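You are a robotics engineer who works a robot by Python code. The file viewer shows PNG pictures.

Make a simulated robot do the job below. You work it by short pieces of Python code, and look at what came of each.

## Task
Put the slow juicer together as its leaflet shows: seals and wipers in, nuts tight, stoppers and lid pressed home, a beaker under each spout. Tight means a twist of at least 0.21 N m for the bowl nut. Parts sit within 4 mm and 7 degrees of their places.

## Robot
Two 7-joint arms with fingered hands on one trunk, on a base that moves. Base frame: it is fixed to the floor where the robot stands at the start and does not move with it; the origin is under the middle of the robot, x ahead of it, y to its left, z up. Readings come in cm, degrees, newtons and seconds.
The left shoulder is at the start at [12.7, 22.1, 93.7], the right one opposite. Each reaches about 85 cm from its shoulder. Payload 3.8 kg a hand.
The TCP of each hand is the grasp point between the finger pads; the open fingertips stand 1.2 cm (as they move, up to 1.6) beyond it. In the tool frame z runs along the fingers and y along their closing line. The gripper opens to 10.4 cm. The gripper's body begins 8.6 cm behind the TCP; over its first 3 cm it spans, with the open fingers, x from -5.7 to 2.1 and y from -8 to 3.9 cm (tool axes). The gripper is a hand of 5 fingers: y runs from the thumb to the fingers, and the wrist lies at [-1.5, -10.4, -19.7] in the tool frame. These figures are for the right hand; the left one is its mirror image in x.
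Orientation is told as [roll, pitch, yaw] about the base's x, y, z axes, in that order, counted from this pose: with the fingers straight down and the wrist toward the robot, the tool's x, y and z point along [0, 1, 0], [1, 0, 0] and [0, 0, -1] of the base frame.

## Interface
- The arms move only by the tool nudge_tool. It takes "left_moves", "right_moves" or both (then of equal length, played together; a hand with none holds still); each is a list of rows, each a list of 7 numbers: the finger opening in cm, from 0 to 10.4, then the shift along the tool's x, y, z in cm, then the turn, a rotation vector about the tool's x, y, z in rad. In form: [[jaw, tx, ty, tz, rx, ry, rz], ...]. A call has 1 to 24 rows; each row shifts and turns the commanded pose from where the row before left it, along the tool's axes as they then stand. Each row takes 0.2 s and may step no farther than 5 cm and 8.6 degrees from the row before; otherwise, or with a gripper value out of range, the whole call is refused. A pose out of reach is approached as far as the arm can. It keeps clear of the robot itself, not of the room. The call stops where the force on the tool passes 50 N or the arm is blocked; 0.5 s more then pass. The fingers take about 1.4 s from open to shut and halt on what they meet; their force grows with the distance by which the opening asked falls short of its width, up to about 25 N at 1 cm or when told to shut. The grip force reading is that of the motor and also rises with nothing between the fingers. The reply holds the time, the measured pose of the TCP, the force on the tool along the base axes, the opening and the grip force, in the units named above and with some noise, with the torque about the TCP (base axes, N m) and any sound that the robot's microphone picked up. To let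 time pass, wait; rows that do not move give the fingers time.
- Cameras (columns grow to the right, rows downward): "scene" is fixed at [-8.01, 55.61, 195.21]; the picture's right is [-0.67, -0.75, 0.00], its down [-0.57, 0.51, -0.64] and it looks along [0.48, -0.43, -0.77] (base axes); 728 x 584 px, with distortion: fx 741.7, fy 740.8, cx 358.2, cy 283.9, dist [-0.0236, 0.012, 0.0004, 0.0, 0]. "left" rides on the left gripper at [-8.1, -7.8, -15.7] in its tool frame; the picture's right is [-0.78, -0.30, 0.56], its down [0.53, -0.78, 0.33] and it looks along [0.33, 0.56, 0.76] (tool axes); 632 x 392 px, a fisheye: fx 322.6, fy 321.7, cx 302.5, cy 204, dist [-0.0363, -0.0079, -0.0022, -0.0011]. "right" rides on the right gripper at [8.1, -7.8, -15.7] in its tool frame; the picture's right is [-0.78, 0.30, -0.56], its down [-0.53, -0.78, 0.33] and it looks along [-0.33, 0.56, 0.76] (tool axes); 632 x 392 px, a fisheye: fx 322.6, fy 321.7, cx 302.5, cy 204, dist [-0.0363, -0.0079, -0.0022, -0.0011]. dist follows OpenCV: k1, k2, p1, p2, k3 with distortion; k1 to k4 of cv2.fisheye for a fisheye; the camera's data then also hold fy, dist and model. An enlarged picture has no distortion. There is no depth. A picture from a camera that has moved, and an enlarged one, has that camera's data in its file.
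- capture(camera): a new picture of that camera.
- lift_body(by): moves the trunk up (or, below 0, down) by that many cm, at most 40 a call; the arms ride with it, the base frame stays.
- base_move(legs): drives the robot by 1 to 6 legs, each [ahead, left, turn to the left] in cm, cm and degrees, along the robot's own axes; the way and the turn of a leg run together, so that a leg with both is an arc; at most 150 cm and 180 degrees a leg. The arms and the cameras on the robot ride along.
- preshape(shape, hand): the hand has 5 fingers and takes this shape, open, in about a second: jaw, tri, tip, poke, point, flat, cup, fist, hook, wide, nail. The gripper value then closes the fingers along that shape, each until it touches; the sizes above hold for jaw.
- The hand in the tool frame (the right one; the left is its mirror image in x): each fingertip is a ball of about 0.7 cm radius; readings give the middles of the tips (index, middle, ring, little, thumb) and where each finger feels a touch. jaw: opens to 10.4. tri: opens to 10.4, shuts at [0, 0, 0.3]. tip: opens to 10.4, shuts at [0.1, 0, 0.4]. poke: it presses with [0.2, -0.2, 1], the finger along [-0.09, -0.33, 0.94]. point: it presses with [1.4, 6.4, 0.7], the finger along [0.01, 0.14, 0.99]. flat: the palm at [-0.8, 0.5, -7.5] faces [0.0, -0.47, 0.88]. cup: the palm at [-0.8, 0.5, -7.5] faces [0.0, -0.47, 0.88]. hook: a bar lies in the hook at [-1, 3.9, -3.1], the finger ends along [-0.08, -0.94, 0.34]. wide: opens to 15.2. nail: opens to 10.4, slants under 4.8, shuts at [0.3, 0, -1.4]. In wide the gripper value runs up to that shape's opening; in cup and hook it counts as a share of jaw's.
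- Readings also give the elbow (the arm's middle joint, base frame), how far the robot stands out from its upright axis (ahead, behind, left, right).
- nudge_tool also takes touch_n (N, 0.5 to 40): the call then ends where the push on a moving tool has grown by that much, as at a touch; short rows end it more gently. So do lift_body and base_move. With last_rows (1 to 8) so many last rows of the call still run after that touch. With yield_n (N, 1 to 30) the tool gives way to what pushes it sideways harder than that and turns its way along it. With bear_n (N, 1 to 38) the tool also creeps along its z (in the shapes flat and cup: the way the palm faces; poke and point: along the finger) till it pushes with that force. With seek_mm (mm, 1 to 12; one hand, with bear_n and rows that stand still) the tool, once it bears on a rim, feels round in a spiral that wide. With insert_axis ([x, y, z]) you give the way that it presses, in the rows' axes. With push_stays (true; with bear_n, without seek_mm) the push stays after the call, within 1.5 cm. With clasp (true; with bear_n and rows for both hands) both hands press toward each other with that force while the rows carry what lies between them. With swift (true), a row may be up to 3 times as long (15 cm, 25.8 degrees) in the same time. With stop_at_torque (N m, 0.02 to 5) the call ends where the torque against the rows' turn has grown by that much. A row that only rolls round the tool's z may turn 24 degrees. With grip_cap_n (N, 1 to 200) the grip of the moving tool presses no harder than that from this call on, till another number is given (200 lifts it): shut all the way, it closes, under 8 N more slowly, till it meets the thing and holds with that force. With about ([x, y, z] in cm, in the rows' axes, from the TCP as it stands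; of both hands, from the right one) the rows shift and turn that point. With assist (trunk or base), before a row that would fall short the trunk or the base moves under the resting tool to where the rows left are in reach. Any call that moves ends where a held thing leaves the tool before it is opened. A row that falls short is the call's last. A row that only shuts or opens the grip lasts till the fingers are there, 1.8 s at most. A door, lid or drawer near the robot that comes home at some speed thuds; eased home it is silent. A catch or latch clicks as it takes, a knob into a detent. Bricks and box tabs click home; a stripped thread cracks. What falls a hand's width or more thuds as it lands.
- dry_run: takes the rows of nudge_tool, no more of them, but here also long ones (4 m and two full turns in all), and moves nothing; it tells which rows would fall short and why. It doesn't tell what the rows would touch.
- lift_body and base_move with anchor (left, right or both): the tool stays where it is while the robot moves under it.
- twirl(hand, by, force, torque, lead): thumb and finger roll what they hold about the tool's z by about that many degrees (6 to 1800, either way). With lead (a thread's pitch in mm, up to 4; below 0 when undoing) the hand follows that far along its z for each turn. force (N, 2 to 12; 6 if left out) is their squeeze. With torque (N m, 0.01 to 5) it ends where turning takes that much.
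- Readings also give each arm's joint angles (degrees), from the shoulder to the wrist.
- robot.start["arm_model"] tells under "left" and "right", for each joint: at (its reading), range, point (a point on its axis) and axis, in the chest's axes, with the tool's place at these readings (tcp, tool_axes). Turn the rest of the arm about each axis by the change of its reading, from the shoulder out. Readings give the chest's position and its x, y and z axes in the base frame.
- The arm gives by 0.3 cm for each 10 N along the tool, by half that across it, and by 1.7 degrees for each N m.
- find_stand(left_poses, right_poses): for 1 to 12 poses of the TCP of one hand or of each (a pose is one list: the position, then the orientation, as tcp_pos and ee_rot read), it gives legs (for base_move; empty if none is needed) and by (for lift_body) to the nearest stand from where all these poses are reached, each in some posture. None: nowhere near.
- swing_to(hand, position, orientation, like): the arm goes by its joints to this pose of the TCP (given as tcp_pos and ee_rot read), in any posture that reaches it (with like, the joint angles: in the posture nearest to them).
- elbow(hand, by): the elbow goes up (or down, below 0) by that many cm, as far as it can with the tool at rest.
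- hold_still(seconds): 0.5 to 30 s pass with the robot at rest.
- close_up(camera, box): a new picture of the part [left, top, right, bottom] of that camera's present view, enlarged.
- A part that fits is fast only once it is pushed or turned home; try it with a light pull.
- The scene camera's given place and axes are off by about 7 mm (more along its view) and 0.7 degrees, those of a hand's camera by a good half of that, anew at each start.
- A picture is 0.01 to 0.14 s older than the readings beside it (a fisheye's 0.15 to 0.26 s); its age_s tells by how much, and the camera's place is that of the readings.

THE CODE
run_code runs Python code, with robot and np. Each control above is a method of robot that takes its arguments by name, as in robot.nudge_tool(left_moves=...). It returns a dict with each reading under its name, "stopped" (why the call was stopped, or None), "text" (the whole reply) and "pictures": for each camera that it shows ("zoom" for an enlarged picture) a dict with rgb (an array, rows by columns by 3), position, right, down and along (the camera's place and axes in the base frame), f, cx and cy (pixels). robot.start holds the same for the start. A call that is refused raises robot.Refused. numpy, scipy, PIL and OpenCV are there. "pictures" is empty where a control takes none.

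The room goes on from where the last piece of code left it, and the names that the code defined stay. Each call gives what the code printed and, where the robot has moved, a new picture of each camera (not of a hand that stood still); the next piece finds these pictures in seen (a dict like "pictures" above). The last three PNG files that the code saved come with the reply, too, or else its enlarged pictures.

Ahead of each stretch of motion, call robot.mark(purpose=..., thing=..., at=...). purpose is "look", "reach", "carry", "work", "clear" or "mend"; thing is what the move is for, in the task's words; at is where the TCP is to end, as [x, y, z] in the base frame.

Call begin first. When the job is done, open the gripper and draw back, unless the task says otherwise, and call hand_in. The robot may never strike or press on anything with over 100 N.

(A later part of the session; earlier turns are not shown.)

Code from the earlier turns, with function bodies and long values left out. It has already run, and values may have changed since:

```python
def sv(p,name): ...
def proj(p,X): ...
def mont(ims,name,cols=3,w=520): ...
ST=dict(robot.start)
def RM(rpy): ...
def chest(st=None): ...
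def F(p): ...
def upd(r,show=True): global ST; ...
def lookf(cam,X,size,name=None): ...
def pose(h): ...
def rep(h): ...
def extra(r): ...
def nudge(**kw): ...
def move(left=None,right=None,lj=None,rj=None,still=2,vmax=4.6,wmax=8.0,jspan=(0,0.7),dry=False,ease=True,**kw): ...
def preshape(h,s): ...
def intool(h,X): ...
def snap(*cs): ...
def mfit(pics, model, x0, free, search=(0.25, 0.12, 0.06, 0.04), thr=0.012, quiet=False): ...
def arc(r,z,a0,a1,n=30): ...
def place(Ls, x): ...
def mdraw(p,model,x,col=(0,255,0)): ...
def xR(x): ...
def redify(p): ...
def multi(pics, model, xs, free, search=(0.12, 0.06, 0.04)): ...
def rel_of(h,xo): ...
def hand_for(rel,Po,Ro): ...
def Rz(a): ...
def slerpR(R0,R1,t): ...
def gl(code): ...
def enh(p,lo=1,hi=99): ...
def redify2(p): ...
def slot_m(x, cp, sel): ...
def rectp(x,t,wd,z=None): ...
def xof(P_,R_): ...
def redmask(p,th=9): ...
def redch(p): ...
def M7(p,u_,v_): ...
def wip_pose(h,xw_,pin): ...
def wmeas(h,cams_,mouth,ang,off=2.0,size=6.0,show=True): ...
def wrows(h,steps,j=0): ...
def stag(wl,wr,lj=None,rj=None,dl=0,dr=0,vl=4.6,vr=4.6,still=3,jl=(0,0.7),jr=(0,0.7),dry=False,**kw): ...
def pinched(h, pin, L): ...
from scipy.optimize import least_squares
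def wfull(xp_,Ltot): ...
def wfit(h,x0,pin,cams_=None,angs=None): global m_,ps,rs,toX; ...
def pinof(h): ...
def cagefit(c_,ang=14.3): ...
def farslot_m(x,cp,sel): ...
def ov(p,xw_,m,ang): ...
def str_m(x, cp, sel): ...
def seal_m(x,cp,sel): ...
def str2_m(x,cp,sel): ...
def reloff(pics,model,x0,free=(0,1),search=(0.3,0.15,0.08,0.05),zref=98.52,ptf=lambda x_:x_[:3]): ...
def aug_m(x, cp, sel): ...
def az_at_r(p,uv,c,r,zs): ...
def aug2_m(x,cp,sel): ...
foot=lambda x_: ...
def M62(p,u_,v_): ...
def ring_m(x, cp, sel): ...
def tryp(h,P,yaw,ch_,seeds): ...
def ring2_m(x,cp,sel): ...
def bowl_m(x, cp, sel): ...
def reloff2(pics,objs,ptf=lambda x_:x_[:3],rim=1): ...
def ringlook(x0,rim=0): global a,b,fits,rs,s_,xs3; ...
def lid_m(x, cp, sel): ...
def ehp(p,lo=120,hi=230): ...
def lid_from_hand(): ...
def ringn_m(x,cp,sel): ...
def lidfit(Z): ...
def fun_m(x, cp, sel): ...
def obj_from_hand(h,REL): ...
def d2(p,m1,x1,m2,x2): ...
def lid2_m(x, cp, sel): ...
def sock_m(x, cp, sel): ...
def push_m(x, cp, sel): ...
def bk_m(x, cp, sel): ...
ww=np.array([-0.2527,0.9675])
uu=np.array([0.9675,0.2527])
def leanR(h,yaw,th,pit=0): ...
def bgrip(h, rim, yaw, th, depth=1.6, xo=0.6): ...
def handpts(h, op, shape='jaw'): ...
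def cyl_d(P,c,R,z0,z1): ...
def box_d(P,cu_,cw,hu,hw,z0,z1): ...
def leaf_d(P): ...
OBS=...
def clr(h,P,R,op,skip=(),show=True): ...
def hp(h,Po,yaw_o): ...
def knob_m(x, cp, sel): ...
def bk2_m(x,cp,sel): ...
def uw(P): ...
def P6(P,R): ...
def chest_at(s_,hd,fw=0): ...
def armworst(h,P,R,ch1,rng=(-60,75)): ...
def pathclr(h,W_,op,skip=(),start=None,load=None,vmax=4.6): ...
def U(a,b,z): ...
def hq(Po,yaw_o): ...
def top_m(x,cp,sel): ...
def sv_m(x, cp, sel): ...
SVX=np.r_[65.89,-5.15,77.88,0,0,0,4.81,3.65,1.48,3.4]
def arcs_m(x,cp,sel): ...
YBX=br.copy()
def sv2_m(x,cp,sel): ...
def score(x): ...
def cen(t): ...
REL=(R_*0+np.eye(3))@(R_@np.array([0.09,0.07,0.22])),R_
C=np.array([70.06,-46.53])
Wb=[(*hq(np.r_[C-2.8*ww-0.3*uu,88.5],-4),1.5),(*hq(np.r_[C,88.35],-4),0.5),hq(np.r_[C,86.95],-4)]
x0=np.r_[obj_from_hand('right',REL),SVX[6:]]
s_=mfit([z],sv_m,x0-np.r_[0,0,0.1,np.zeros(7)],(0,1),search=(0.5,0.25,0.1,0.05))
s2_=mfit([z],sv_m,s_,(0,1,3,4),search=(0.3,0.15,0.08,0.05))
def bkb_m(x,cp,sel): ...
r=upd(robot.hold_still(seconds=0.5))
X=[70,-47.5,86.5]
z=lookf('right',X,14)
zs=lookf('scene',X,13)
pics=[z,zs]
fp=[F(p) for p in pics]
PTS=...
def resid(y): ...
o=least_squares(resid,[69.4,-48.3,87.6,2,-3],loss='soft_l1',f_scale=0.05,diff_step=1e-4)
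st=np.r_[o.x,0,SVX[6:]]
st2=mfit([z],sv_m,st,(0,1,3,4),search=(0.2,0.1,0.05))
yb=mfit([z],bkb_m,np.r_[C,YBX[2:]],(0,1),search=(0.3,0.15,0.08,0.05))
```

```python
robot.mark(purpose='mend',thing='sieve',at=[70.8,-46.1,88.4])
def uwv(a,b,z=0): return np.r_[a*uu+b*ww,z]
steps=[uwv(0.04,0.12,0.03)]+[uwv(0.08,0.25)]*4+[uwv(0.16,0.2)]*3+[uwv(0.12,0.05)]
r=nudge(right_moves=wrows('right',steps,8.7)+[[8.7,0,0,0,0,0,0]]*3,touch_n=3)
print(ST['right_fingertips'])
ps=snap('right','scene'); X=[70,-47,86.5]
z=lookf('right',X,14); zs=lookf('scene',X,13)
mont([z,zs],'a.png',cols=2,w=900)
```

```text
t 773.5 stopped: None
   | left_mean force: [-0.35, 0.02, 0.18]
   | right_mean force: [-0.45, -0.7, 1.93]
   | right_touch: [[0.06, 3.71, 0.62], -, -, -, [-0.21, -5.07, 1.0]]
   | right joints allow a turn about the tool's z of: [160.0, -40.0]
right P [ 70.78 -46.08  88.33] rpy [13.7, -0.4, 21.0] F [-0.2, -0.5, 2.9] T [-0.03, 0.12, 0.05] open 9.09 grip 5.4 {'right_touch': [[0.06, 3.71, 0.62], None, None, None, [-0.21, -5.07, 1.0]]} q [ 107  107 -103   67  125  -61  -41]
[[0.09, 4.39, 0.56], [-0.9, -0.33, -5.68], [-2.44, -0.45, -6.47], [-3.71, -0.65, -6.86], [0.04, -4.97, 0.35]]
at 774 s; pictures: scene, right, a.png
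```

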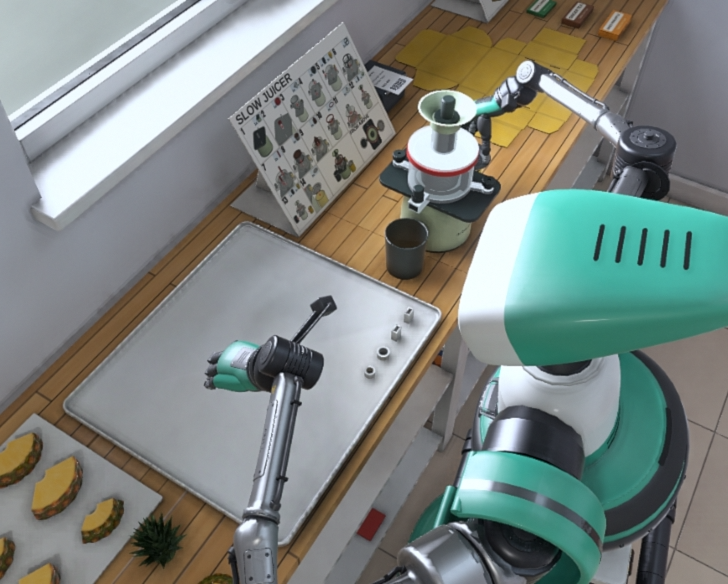

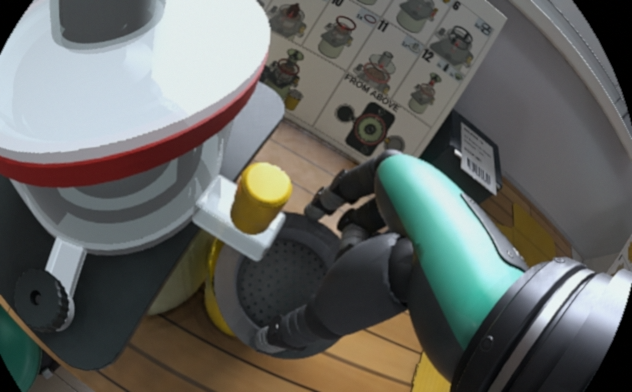

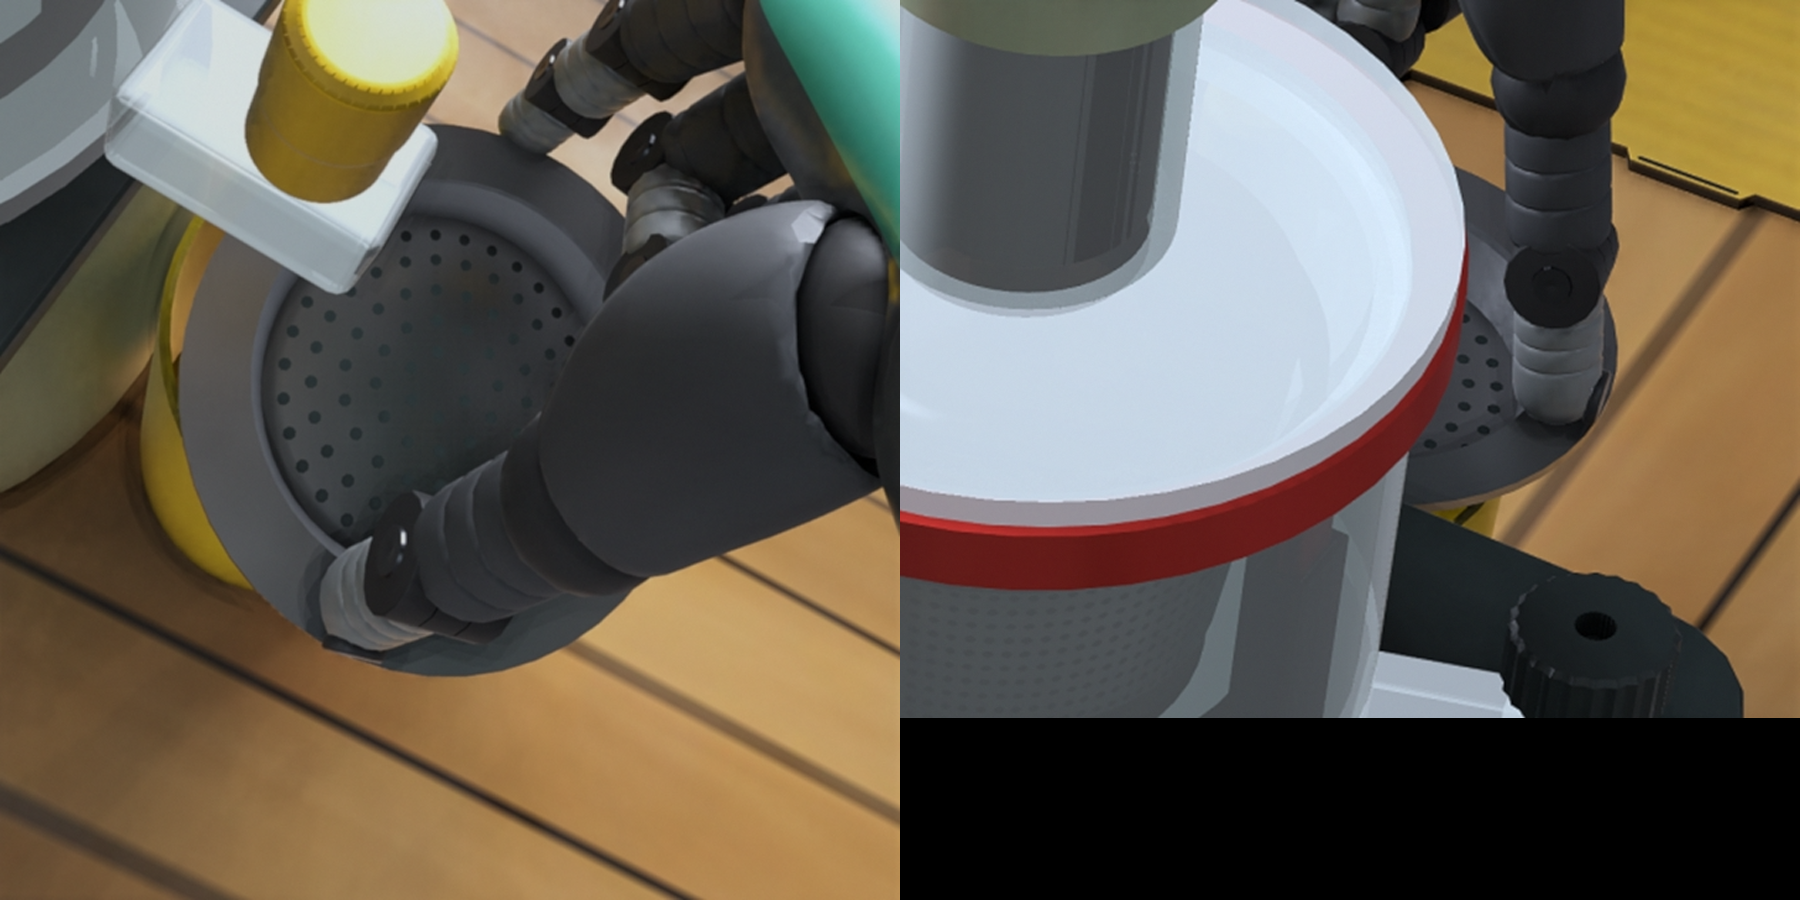

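```python
P_,R_=pose('right'); x0=np.r_[P_+R_@np.array([-0.17,-0.9,0.68]),st2[3:]]
st3=mfit([z],sv_m,x0,(0,1,3,4),search=(0.3,0.15,0.08,0.05))
def bkv_m(x,cp,sel):
    return place([arc(x[6],0,75,135,24),arc(x[7],0,75,135,24),arc(x[9],-x[8],110,200,30)],x),0
cands=[mfit([z],bkv_m,np.r_[C+t*np.array([0.25,0.97]),YBX[2:]],(0,1),search=(0.4,0.2,0.1,0.05)) for t in (0.5,1.0,1.5)]
for yb in cands: print('beaker',uw(yb),'sieve-beaker',uw(st3)-uw(yb))
print('sieve',uw(st3))
mont([d2(z,sv_m,st3,bk_m,yb) for yb in cands],'a.png',cols=3,w=640)
```

```text
fit [ 69.91 -46.49  87.62   3.5   -1.64   0.     4.81   3.65   1.48   3.4 ] inl 0.60 93
  fit [ 70.21 -45.97  85.98   0.     0.     0.     4.43   4.19  10.1    3.85] inl 0.57 35
  fit [ 70.44 -45.4   85.98   0.     0.     0.     4.43   4.19  10.1    3.85] inl 0.59 39
  fit [ 70.4  -45.14  85.98   0.     0.     0.     4.43   4.19  10.1    3.85] inl 0.74 58
beaker [  0.23 -12.81] sieve-beaker [-0.43 -0.43]
beaker [  0.6  -12.32] sieve-beaker [-0.8  -0.92]
beaker [  0.62 -12.06] sieve-beaker [-0.82 -1.18]
sieve [ -0.2  -13.24]
at 774 s; pictures: a.png
```

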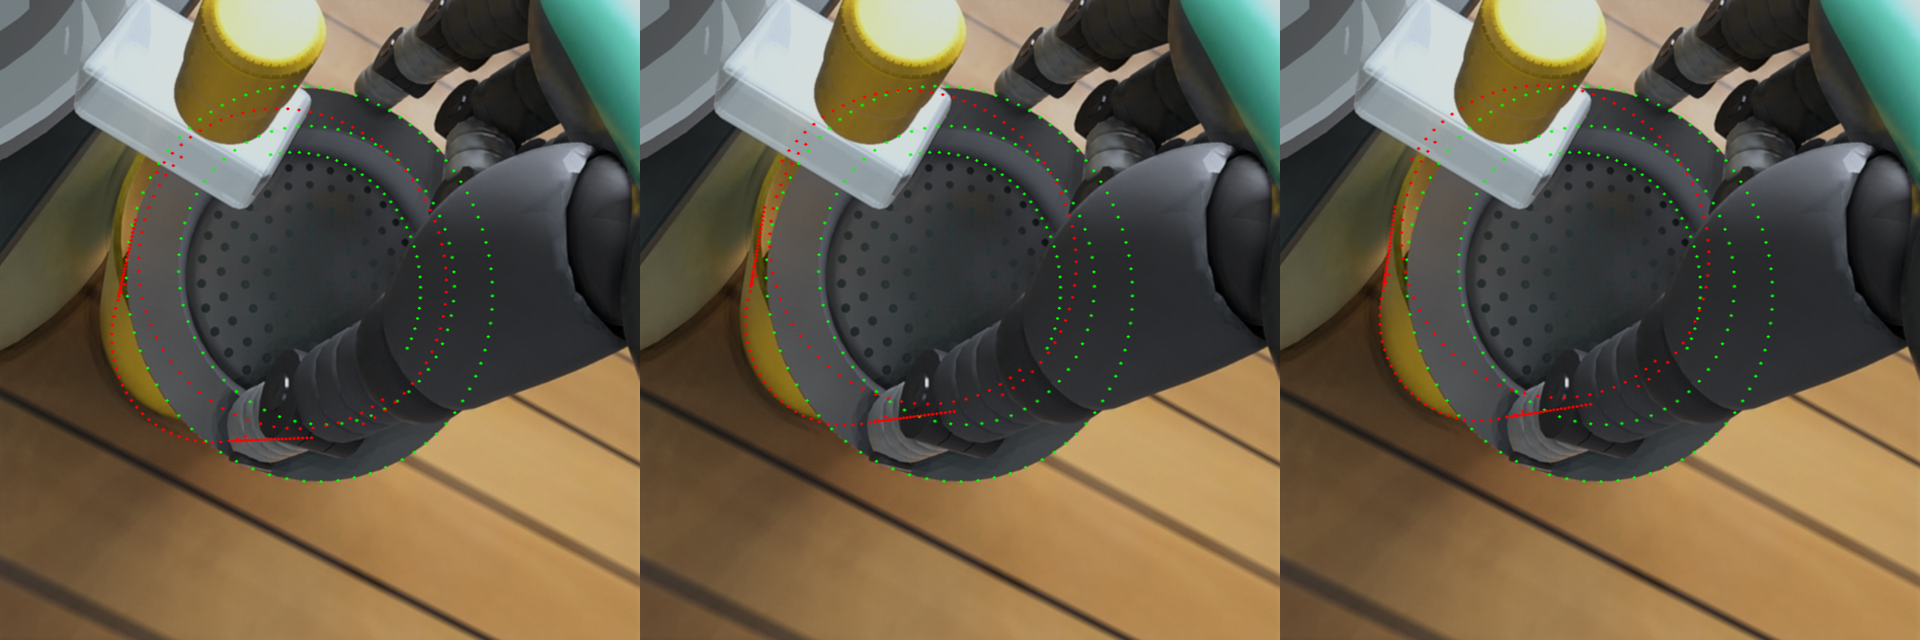

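```python
robot.mark(purpose='mend',thing='yellow beaker',at=[70.35,-47.4,88.35])
steps=[uwv(-0.72,-1.16)*f for f in (0.1,0.2,0.2,0.2,0.2,0.1)]
r=nudge(right_moves=wrows('right',steps,8.7)+[[8.7,0,0,0,0,0,0]]*3,touch_n=3)
def look2(yb0,st0):
    global z,zs
    snap('right','scene'); X=[70,-47,86.5]; z=lookf('right',X,14); zs=lookf('scene',X,13)
    s_=mfit([z],sv_m,st0,(0,1,3,4),search=(0.3,0.15,0.08,0.05))
    c_=[]
    for t in (-0.5,-0.25,0,0.25,0.5):
        y_=mfit([z],bkv_m,np.r_[yb0[:2]+t*np.array([0.25,0.97]),YBX[2:]],(0,1),search=(0.3,0.2,0.1,0.05)); c_.append(y_)
    return s_,c_
P_,R_=pose('right')
st4,cands=look2(np.r_[C,86],np.r_[P_+R_@np.array([-0.17,-0.9,0.68]),st3[3:]])
for yb in cands: print('beaker',uw(yb),'sieve-beaker',uw(st4)-uw(yb))
mont([d2(z,sv_m,st4,bk_m,cands[2]),zs],'a.png',cols=2,w=860)
```

```text
t 776.4 stopped: None
   | left_mean force: [-0.11, 0.33, 0.3]
   | right_mean force: [0.18, 0.11, 1.26]
   | right_touch: [[-0.06, 3.77, 0.6], -, -, -, [0.05, -4.9, 1.15]]
   | right joints allow a turn about the tool's z of: [160.0, -30.0]
right P [ 70.52 -47.2   88.44] rpy [13.8, -0.6, 21.0] F [0.6, 0.3, 1.5] T [-0.02, 0.04, -0.04] open 9.09 grip 5.4 {'right_touch': [[-0.06, 3.77, 0.6], None, None, None, [0.05, -4.9, 1.15]]} q [ 107  107 -103   64  126  -62  -43]
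  fit [ 69.58 -47.56  87.73   7.18  -1.02   0.     4.81   3.65   1.48   3.4 ] inl 0.62 96
  fit [ 70.07 -46.95  85.98   0.     0.     0.     4.43   4.19  10.1    3.85] inl 0.68 28
  fit [ 69.98 -46.69  85.98   0.     0.     0.     4.43   4.19  10.1    3.85] inl 0.53 32
  fit [ 69.98 -46.69  85.98   0.     0.     0.     4.43   4.19  10.1    3.85] inl 0.48 33
  fit [ 70.35 -46.21  85.98   0.     0.     0.     4.43   4.19  10.1    3.85] inl 0.67 39
  fit [ 70.24 -45.99  85.98   0.     0.     0.     4.43   4.19  10.1    3.85] inl 0.52 54
beaker [ -0.16 -13.73] sieve-beaker [-0.62 -0.47]
beaker [ -0.18 -13.45] sieve-beaker [-0.6  -0.75]
beaker [ -0.18 -13.45] sieve-beaker [-0.6  -0.75]
beaker [  0.3  -13.08] sieve-beaker [-1.08 -1.12]
beaker [  0.25 -12.84] sieve-beaker [-1.03 -1.36]
at 777 s; pictures: scene, right, a.png
```

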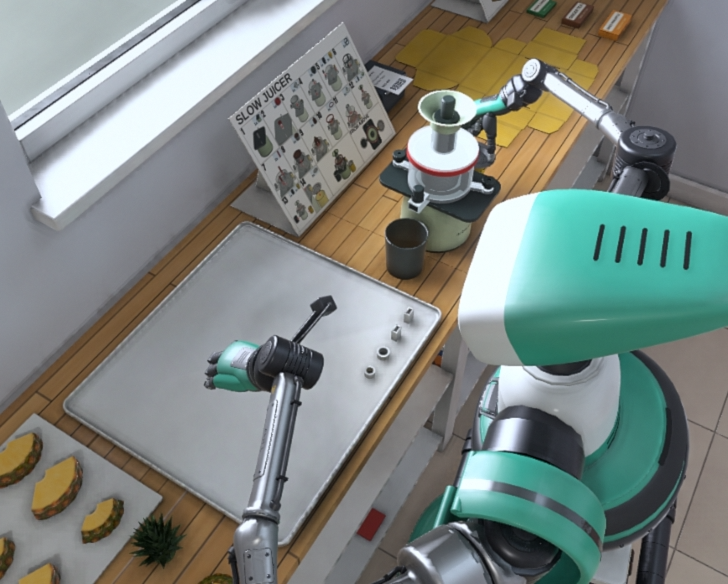

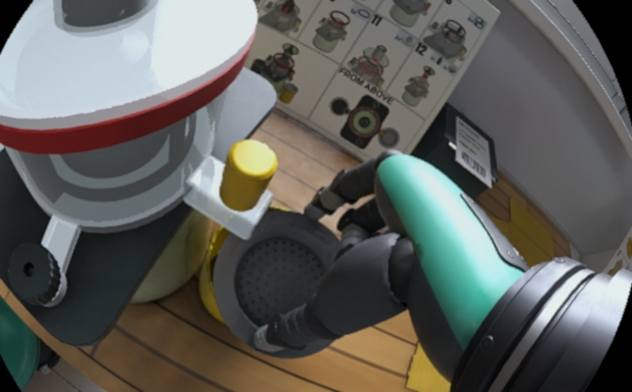

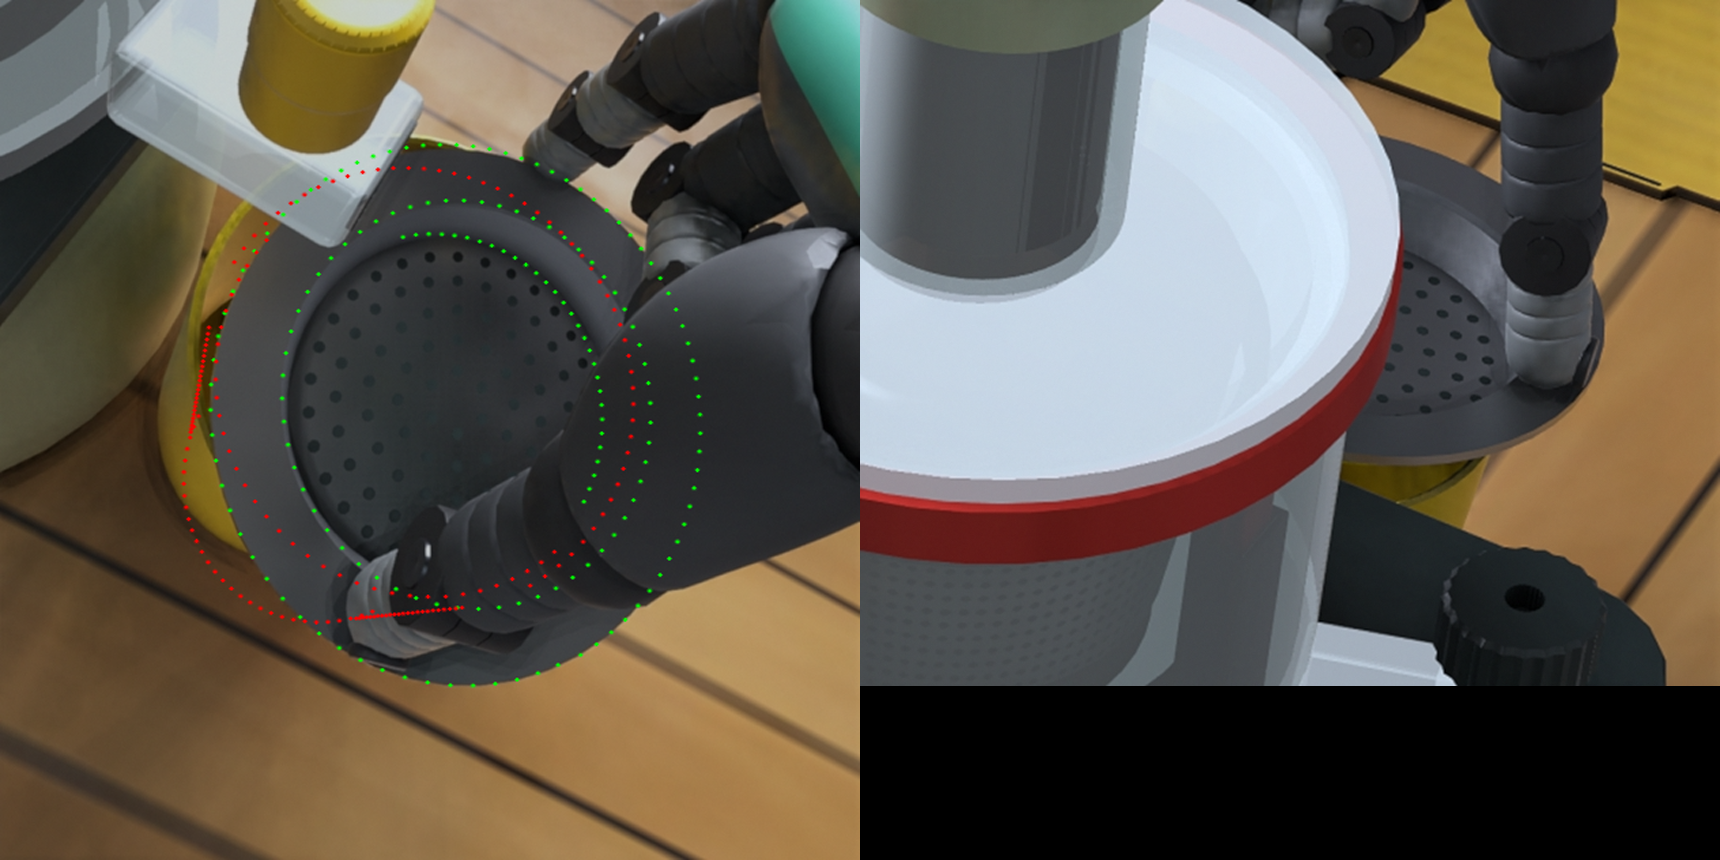

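```python
def bkv2_m(x,cp,sel):
    return place([arc(x[6],0,20,150,50),arc(x[7],0,60,150,36),arc(x[9],-x[8],105,190,36)],x),0
q=F(z); k=z['rgb'].shape[0]/860
PB=[[(186,340),(192,285),(215,232),(240,205),(420,137),(450,140)],[(197,340),(205,280),(228,232)],[(160,410),(168,470),(195,520),(245,555)]]
def rb(y,pr=True):
    x=np.r_[y[:2],85.98+0.067*np.hypot(*y[2:4]),y[2:4],0,YBX[6:]]; L=place([arc(4.4,0,0,359.5,720),arc(4.19,0,0,359.5,720),arc(3.85,-10.1,0,359.5,720)],x); out=[]
    for C_,pt in zip(L,PB): out+=list(np.linalg.norm(np.array(pt,float)[:,None]*k-proj(q,C_)[None],axis=2).min(1)/30)
    return np.array(out)
o=least_squares(rb,[70.2,-46,3,-3],diff_step=1e-4); y=o.x; xb=np.r_[y[:2],85.98+0.067*np.hypot(*y[2:4]),y[2:4],0,YBX[6:]]
bot=xb[:3]+xR(xb)@np.array([0,0,-10.1]); print(np.round(xb[:5],2),np.round(o.fun,2),'rim',uw(xb),'bottom',uw(bot),'sieve',uw(st4))
zz=lookf('right',[69,-45,80],9)
mont([mdraw(z,bk_m,xb),mdraw(zz,bk_m,xb),mdraw(zs,bk_m,xb)],'a.png',cols=3,w=640)
```

```text
[ 70.01 -46.09  86.35   4.84  -2.56] [0.05 0.02 0.03 0.08 0.05 0.04 0.02 0.04 0.03 0.03 0.02 0.01 0.01] rim [  0.01 -12.87] bottom [  0.66 -12.16] sieve [ -0.78 -14.2 ]
at 779 s; pictures: a.png
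```

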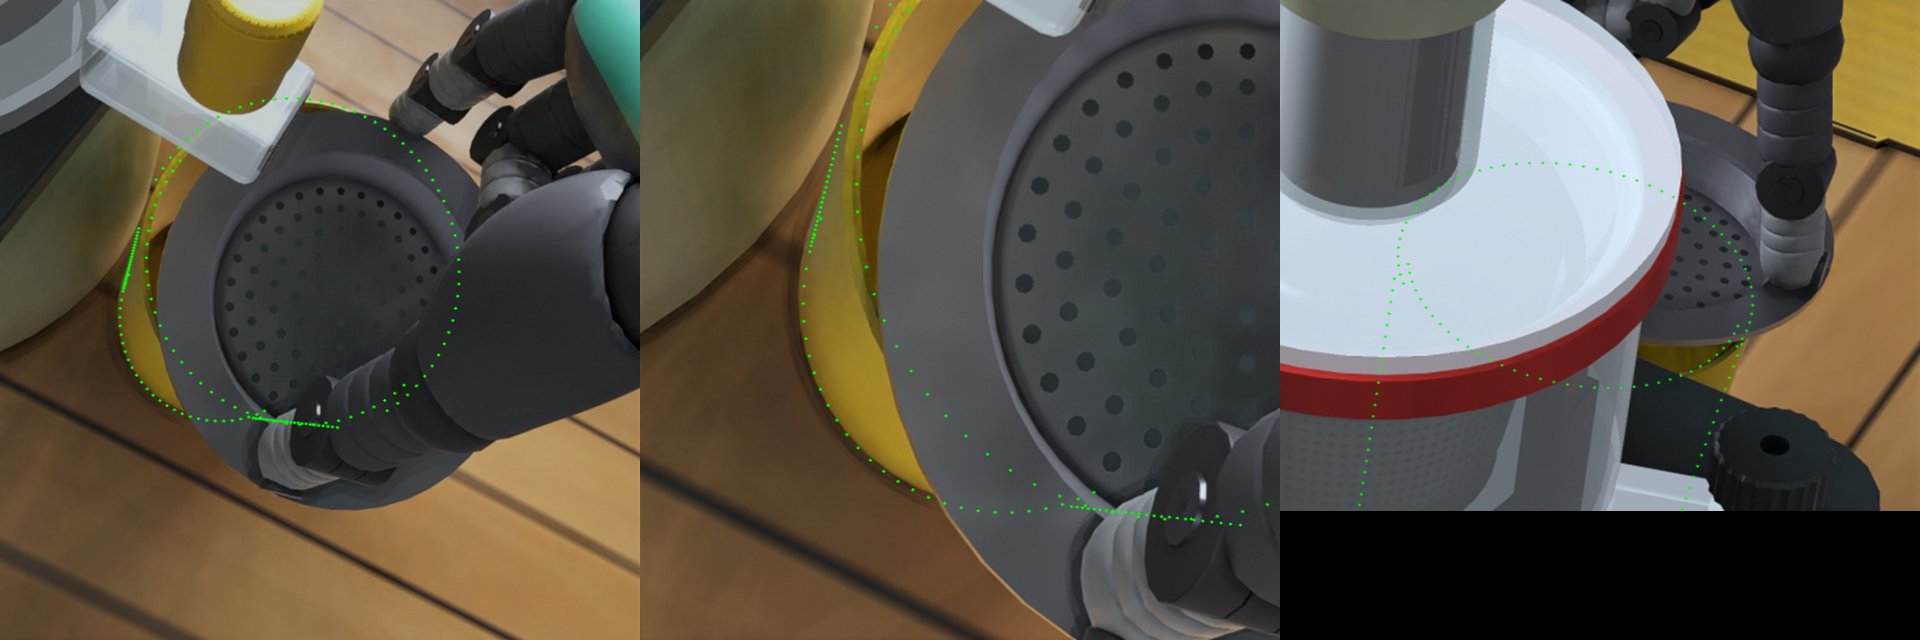

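```python
robot.mark(purpose='mend',thing='sieve',at=[70.9,-46.3,90.3])
steps=[uwv(0.66,0.85)*f for f in (0.15,0.25,0.25,0.25,0.1)]+[uwv(0,0,dz) for dz in (0.1,0.15,0.2,0.25,0.3,0.4,0.4)]
r=nudge(right_moves=wrows('right',steps,8.7)+[[8.7,0,0,0,0,0,0]]*3,touch_n=4)
snap('right','scene'); X=[70,-46.5,86.5]; z=lookf('right',X,14); zs=lookf('scene',X,13)
mont([z,zs],'a.png',cols=2,w=860)
```

```text
t 781.7 stopped: stopped in row 10 (right hand): the held thing left the tool; the commanded pose is now the measured one
   | right joints allow a turn about the tool's z of: [160.0, -30.0]
   | stopped in row 10 (right hand): the held thing left the tool; the commanded pose is now the measured one
right P [ 70.94 -46.3   88.61] rpy [13.8, -0.6, 21.0] F [0.7, -0.1, -0.5] T [-0.02, 0.07, -0.02] open 9.08 grip 4.4 {} q [ 106  107 -102   66  125  -62  -41]
at 782 s; pictures: scene, right, a.png
```

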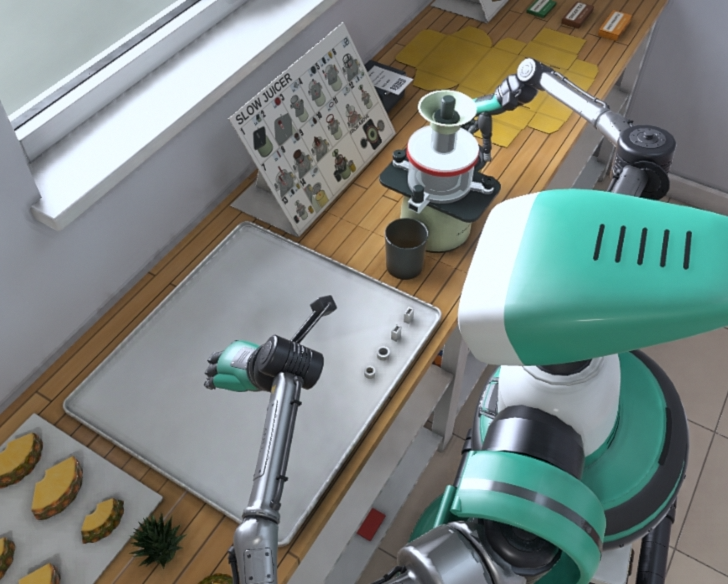

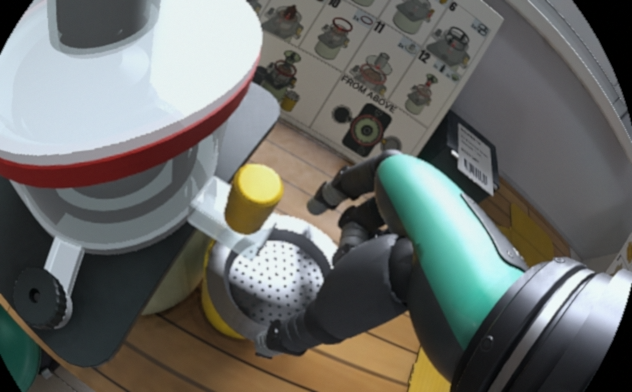

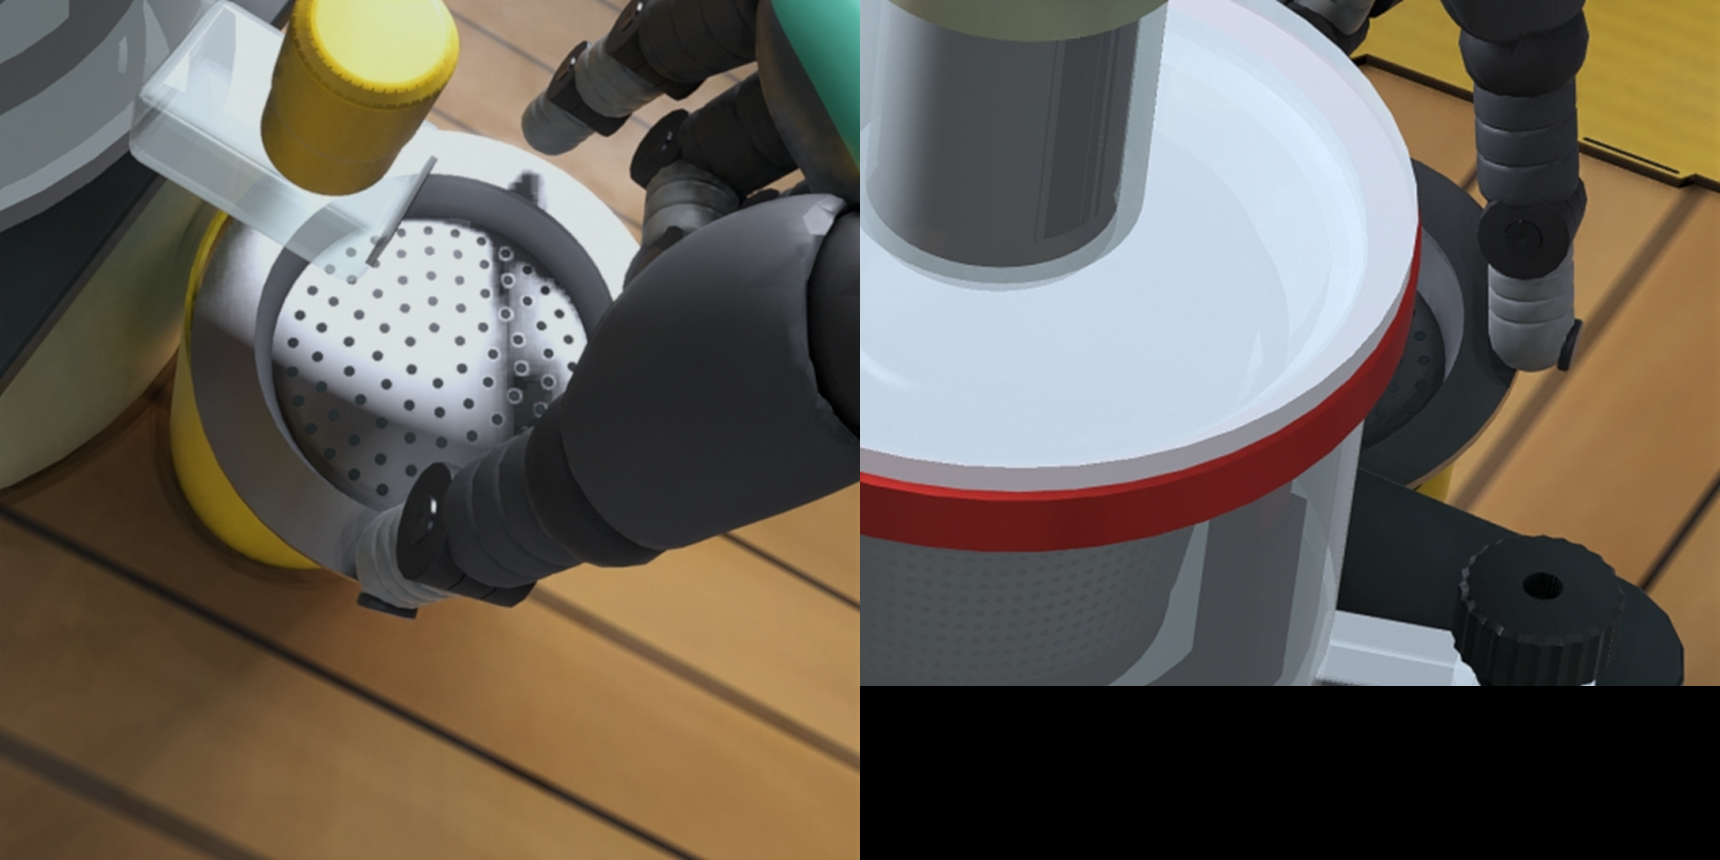

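```python
pics=[z,zs]; fp=[F(p) for p in pics]
PTS=[([(190,340),(198,280),(222,225),(200,410),(250,500),(320,560),(450,130),(540,158),(620,220)],[(255,340),(275,255),(440,175),(520,190),(590,255),(275,420),(340,495)],0),
([(1415,160),(1470,190),(1505,400),(1470,450),(1425,485)],[(1425,245),(1455,290),(1463,340),(1440,395),(1390,435)],860)]
def resid(y,W=860):
    x=np.r_[y,0,SVX[6:]]; L=place([arc(4.81,0,0,359.5,720),arc(3.65,0,0,359.5,720)],x); out=[]
    for p,q,(o,i_,off) in zip(pics,fp,PTS):
        k=max(p['rgb'].shape[:2])/W; sc=q['f']/np.linalg.norm(y[:3]-q['position'])
        for C_,pt in zip(L,(o,i_)):
            uv=proj(q,C_); pp=(np.array(pt,float)-[off,0])*k; out+=list(np.linalg.norm(pp[:,None]-uv[None],axis=2).min(1)/sc)
    return np.array(out)
o=least_squares(resid,[70.1,-46,87.1,-15,6],loss='soft_l1',f_scale=0.05,diff_step=1e-4); print(o.x,np.median(o.fun))
st5=np.r_[o.x,0,SVX[6:]]
def bkf_m(x,cp,sel): return place([arc(x[9],-x[8],110,200,36),arc(x[6],0,85,135,16)],x),0
yb=mfit([z],bkf_m,np.r_[U(0.62,-12.1,85.98),YBX[3:]],(0,1),search=(0.3,0.15,0.08,0.05))
print('beaker',uw(yb),'sieve',uw(st5),'tilt',np.hypot(*st5[3:5]))
mont([d2(z,sv_m,st5,bk_m,yb),d2(zs,sv_m,st5,bk_m,yb)],'a.png',cols=2,w=800)
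qR=np.array(ST['right_joint angles']); ch=chest()
OBS['sieve']=lambda P:cyl_d((P-st5[:3])@xR(st5),[0,0],4.81,-0.3,0)
for th in (45,55,65):
  for yaw in (15,0,-15):
    for zt in (82.0,):
        R=leanR('right',yaw,th); P=np.r_[yb[:2],zt]+RM([0,0,yaw])@np.array([0.3,0,0]); s=tryp('right',P,R,ch,[qR]); d,m=armworst('right',P,R,ch)
        print(th,yaw,zt,'err %.2f marg %.0f d %.1f'%(s[1],s[2],d),np.round(s[0]),np.round(s[3]),end=''); clr('right',P,R,8.6,skip=('yb',))
```

```text
[ 70.3  -45.96  86.97 -10.6    1.4 ] 0.04688738533516186
  fit [ 70.41 -45.24  85.98   0.     0.     0.     4.43   4.19  10.1    3.85] inl 0.74 43
beaker [  0.61 -12.16] sieve [  0.32 -12.83] tilt 10.689083644079169
45 15 82.0 err 2.35 marg 0 d 62.8 [ 130.   99. -147.   46.  164.  -69.  -48.] [ 36. -44. 109.]   clear {'sieve': -0.6, 'top': 2.8, 'base': 4.2, 'spouts': 5.1}
45 0 82.0 err 0.01 marg 5 d 58.6 [ 149.  113. -142.   51.  138.  -64.  -31.] [ 33. -44. 104.]   clear {'sieve': -0.7, 'top': 2.8, 'base': 2.9, 'spouts': 4.6}
45 -15 82.0 err 0.00 marg 18 d 54.1 [ 127.  119. -129.   70.  140.  -43.  -19.] [ 27. -45. 105.]   clear {'sieve': -0.7, 'base': 1.6, 'top': 2.8, 'spouts': 4.2}
55 15 82.0 err 4.27 marg 0 d 65.3 [ 133.  103. -147.   47.  164.  -71.  -43.] [ 35. -44. 107.]   clear {'sieve': 0.2, 'top': 2.2, 'base': 4.2, 'spouts': 6.1}
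55 0 82.0 err 1.48 marg 0 d 60.9 [ 137.  108. -147.   50.  164.  -63.  -38.] [ 33. -44. 106.]   clear {'sieve': 0.1, 'top': 2.2, 'base': 2.9, 'spouts': 5.7}
55 -15 82.0 err 0.00 marg 13 d 56.2 [ 144.  123. -134.   62.  138.  -53.  -20.] [ 28. -44. 101.]   clear {'sieve': 0.1, 'base': 1.6, 'top': 2.2, 'spouts': 5.2}
65 15 82.0 err 6.04 marg 0 d 67.6 [ 137.  107. -147.   48.  164.  -73.  -38.] [ 33. -44. 106.]   clear {'sieve': 1.2, 'top': 1.6, 'base': 4.2, 'cyl': 6.4}
65 0 82.0 err 3.02 marg 0 d 63.1 [ 142.  113. -147.   50.  164.  -66.  -34.] [ 32. -44. 104.]   clear {'sieve': 1.3, 'top': 1.6, 'base': 2.9, 'spouts': 6.5}
65 -15 82.0 err 0.01 marg 10 d 58.3 [ 156.  125. -137.   53.  140.  -62.  -22.] [ 30. -42.  98.]   clear {'sieve': 1.3, 'top': 1.6, 'base': 1.6, 'spouts': 6.2}
at 782 s; pictures: a.png
```

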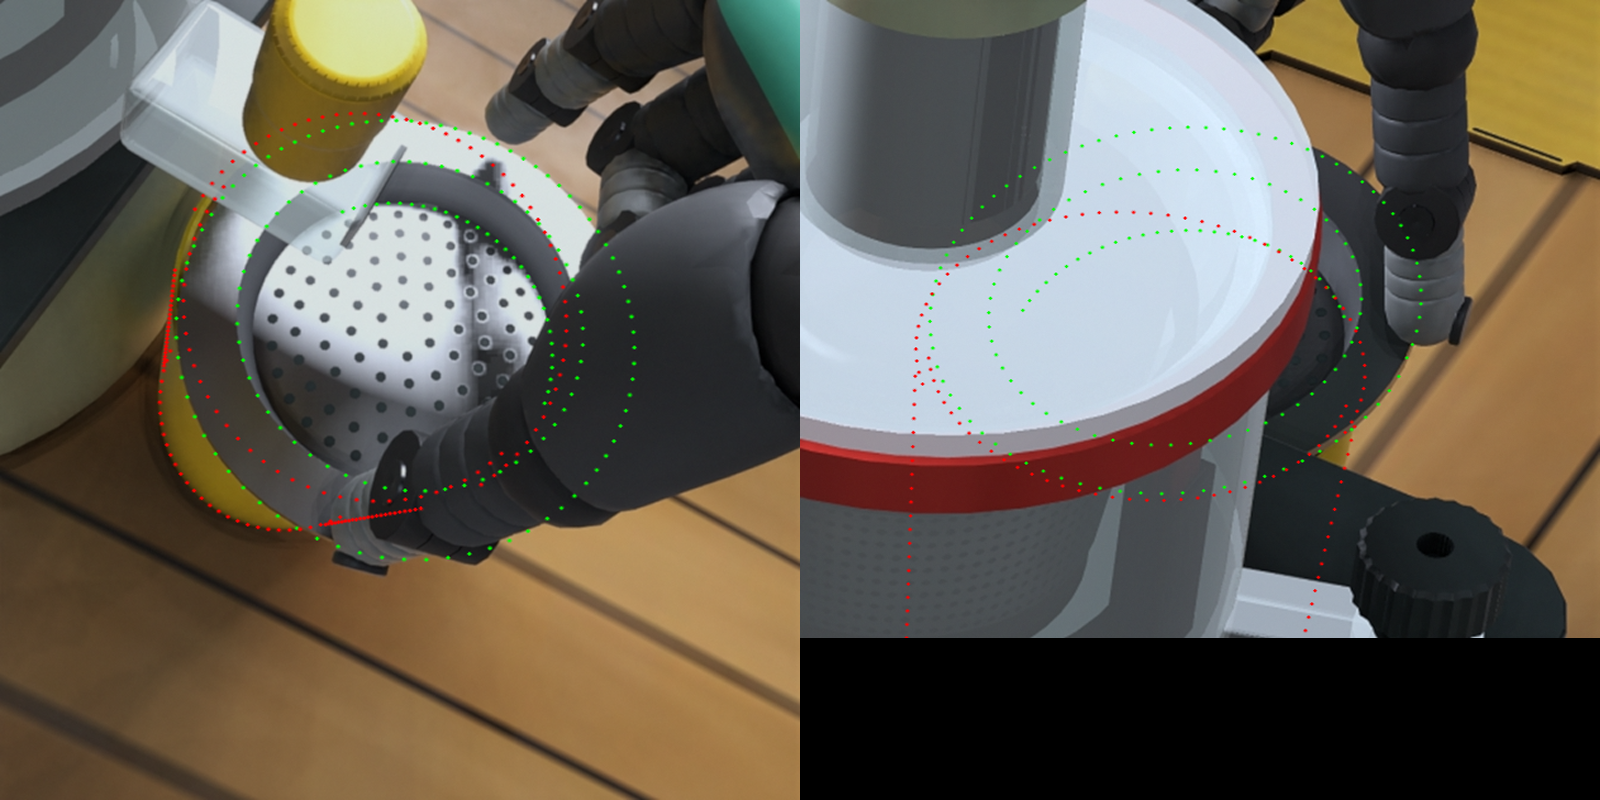

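```python
P_,R_=pose('right')
def side(c,yaw,th=62,zt=81.4,short=0.6):
    R=leanR('right',yaw,th); return np.r_[c[:2],zt]+RM([0,0,yaw])@np.array([-short,0,0]),R
for yaw in (-8,-15):
    Pg,Rg=side(yb,yaw); ap=RM([0,0,yaw])@np.array([1,0,0])
    W1=[(P_+[0,0,1.5],R_,1.0),(U(-3,-19.5,89.5),leanR('right',0,35),4),(Pg-6.5*ap+[0,0,1.5],Rg,0)]
    pathclr('right',W1+[(Pg,Rg)],10.4,vmax=2.5)
    Pe,Re=side(U(-0.1,-13.25,0),yaw)
    r=move(right=W1+[(Pg,Rg,0),(Pe,Re)],dry=True)
```

```text
[ 71 -46  90] sieve1.4 d55 arm11.1
[ 70 -48  90] sieve1.9 d57 arm13.0
[ 70 -50  90] sieve1.8 d58 arm13.8
[ 69 -52  89] sieve1.9 d59 arm14.3
[ 69 -52  88] sieve2.1 d60 arm14.4
[ 69 -53  87] sieve2.4 d62 arm14.1
[ 69 -53  85] yb2.7 d63 arm-
[ 69 -52  83] yb2.8 d64 arm-
[ 70 -51  83] yb1.8 d64 arm-
[ 70 -48  82] yb0.8 d62 arm10.2
[ 70 -47  82] yb0.5 d61 arm9.5
[ 70 -46  81] yb0.5 d61 arm9.2
13 rows; right hand would fall short: row 6, 7, 8 (row 6: joint 3, 5 at its end (1 is at the shoulder); short by 0.3 cm and 1.0 degrees; another posture of the arm reaches the last pose; with assist the robot looks for a place from which the rows are in reach)
right fingertips at the last pose, as now bent (base frame): [[75.0, -47.5, 81.4], [68.9, -51.6, 83.0], [68.4, -53.0, 82.0], [68.1, -54.1, 81.3], [64.9, -46.2, 81.5]]
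[ 71 -47  90] sieve1.4 d55 arm11.1
[ 70 -48  90] sieve1.9 d57 arm13.0
[ 70 -50  90] sieve1.9 d58 arm13.8
[ 69 -52  89] sieve1.9 d59 arm14.3
[ 69 -53  88] sieve2.1 d60 arm14.5
[ 69 -53  87] sieve2.4 d61 arm14.4
[ 69 -53  85] yb2.7 d61 arm13.9
[ 69 -52  84] yb2.7 d62 arm13.4
[ 69 -51  83] yb1.9 d61 arm12.6
[ 70 -48  82] yb0.9 d60 arm11.4
[ 70 -47  82] yb0.7 d59 arm10.3
[ 70 -46  81] yb0.6 d58 arm9.9
13 rows; every row is in reach
right fingertips at the last pose, as now bent (base frame): [[74.9, -48.1, 81.4], [68.3, -51.4, 83.0], [67.6, -52.8, 82.0], [67.2, -53.8, 81.3], [65.0, -45.5, 81.4]]
at 785 s; pictures: scene, right
```

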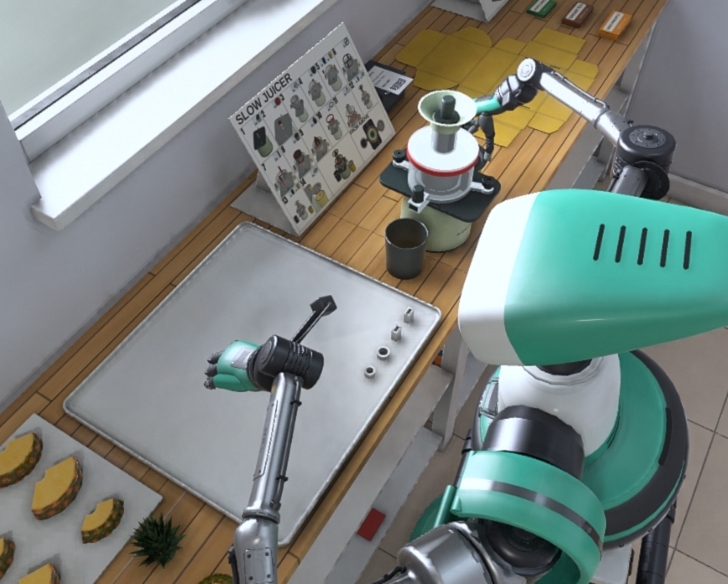

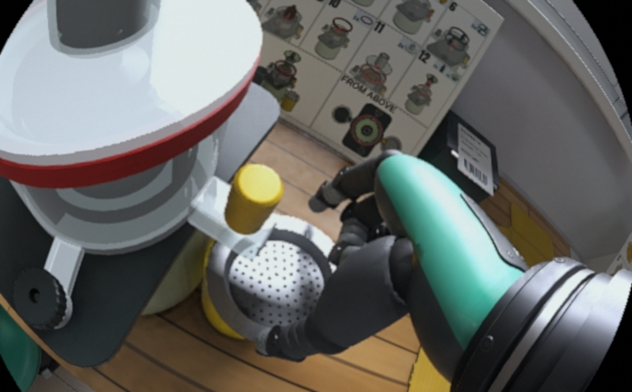

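```python
yaw=-21; Pg,Rg=side(yb,yaw); ap=RM([0,0,yaw])@np.array([1,0,0])
W1=[(P_+[0,0,1.6],R_,1.0),(U(-3.5,-18.5,89.5),leanR('right',-4,35),4),(Pg-6.0*ap+[0,0,1.0],Rg)]
pathclr('right',W1[:-1]+[(*W1[-1],0),(Pg,Rg)],10.4,vmax=2.5)
r=move(right=W1[:-1]+[(*W1[-1],0),(Pg,Rg)],dry=True)
if 'every row is in reach' in r['text']:
    robot.mark(purpose='mend',thing='yellow beaker',at=list(map(float,Pg)))
    r=move(right=W1,rj=10.4,jspan=(0.15,0.6),vmax=2.2,wmax=6.0,still=0)
    if not r['stopped'] and np.linalg.norm(pose('right')[0]-W1[-1][0])<1.0: r=preshape('right','jaw')
    snap('right','scene'); z=lookf('right',[70.3,-45.5,83],18); zs=lookf('scene',[68,-49,85],22)
    mont([mdraw(z,bk_m,yb),zs],'a.png',cols=2,w=800)
```

```text
[ 71 -46  90] sieve1.4 d55 arm11.0
[ 70 -48  90] sieve1.9 d56 arm12.8
[ 70 -49  90] sieve1.6 d57 arm13.6
[ 69 -50  90] sieve1.6 d57 arm14.2
[ 68 -51  89] sieve1.5 d58 arm14.6
[ 68 -52  88] sieve1.6 d58 arm14.6
[ 68 -52  87] sieve1.9 d58 arm14.4
[ 68 -52  85] yb2.2 d59 arm14.1
[ 68 -52  83] yb2.3 d59 arm14.0
[ 68 -50  82] yb1.7 d59 arm13.2
[ 69 -48  82] yb0.8 d58 arm11.8
[ 70 -47  82] yb0.6 d57 arm10.6
[ 70 -46  81] yb0.6 d56 arm10.0
13 rows; every row is in reach
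right fingertips at the last pose, as now bent (base frame): [[75.1, -47.4, 81.4], [68.2, -50.0, 83.0], [67.4, -51.3, 82.0], [66.9, -52.3, 81.3], [65.5, -43.8, 81.4]]
t 789.8 stopped: None
   | right joints allow a turn about the tool's z of: [100.0, -20.0]
right P [ 68.08 -51.44  82.46] rpy [61.9, -0.1, -20.9] F [0.0, -0.5, -0.3] T [0.01, -0.01, -0.01] open 9.49 grip 0.0 {} q [ 151  125 -130   48  138  -63  -23]
t 790.8 stopped: None
9.76 [[0.58, 5.84, 0.34], [-1.13, 5.54, 0.43], [-2.84, 5.07, 0.23], [-4.39, 4.64, -1.36], [-0.02, -5.99, 0.19]]
at 792 s; pictures: scene, right, a.png
```

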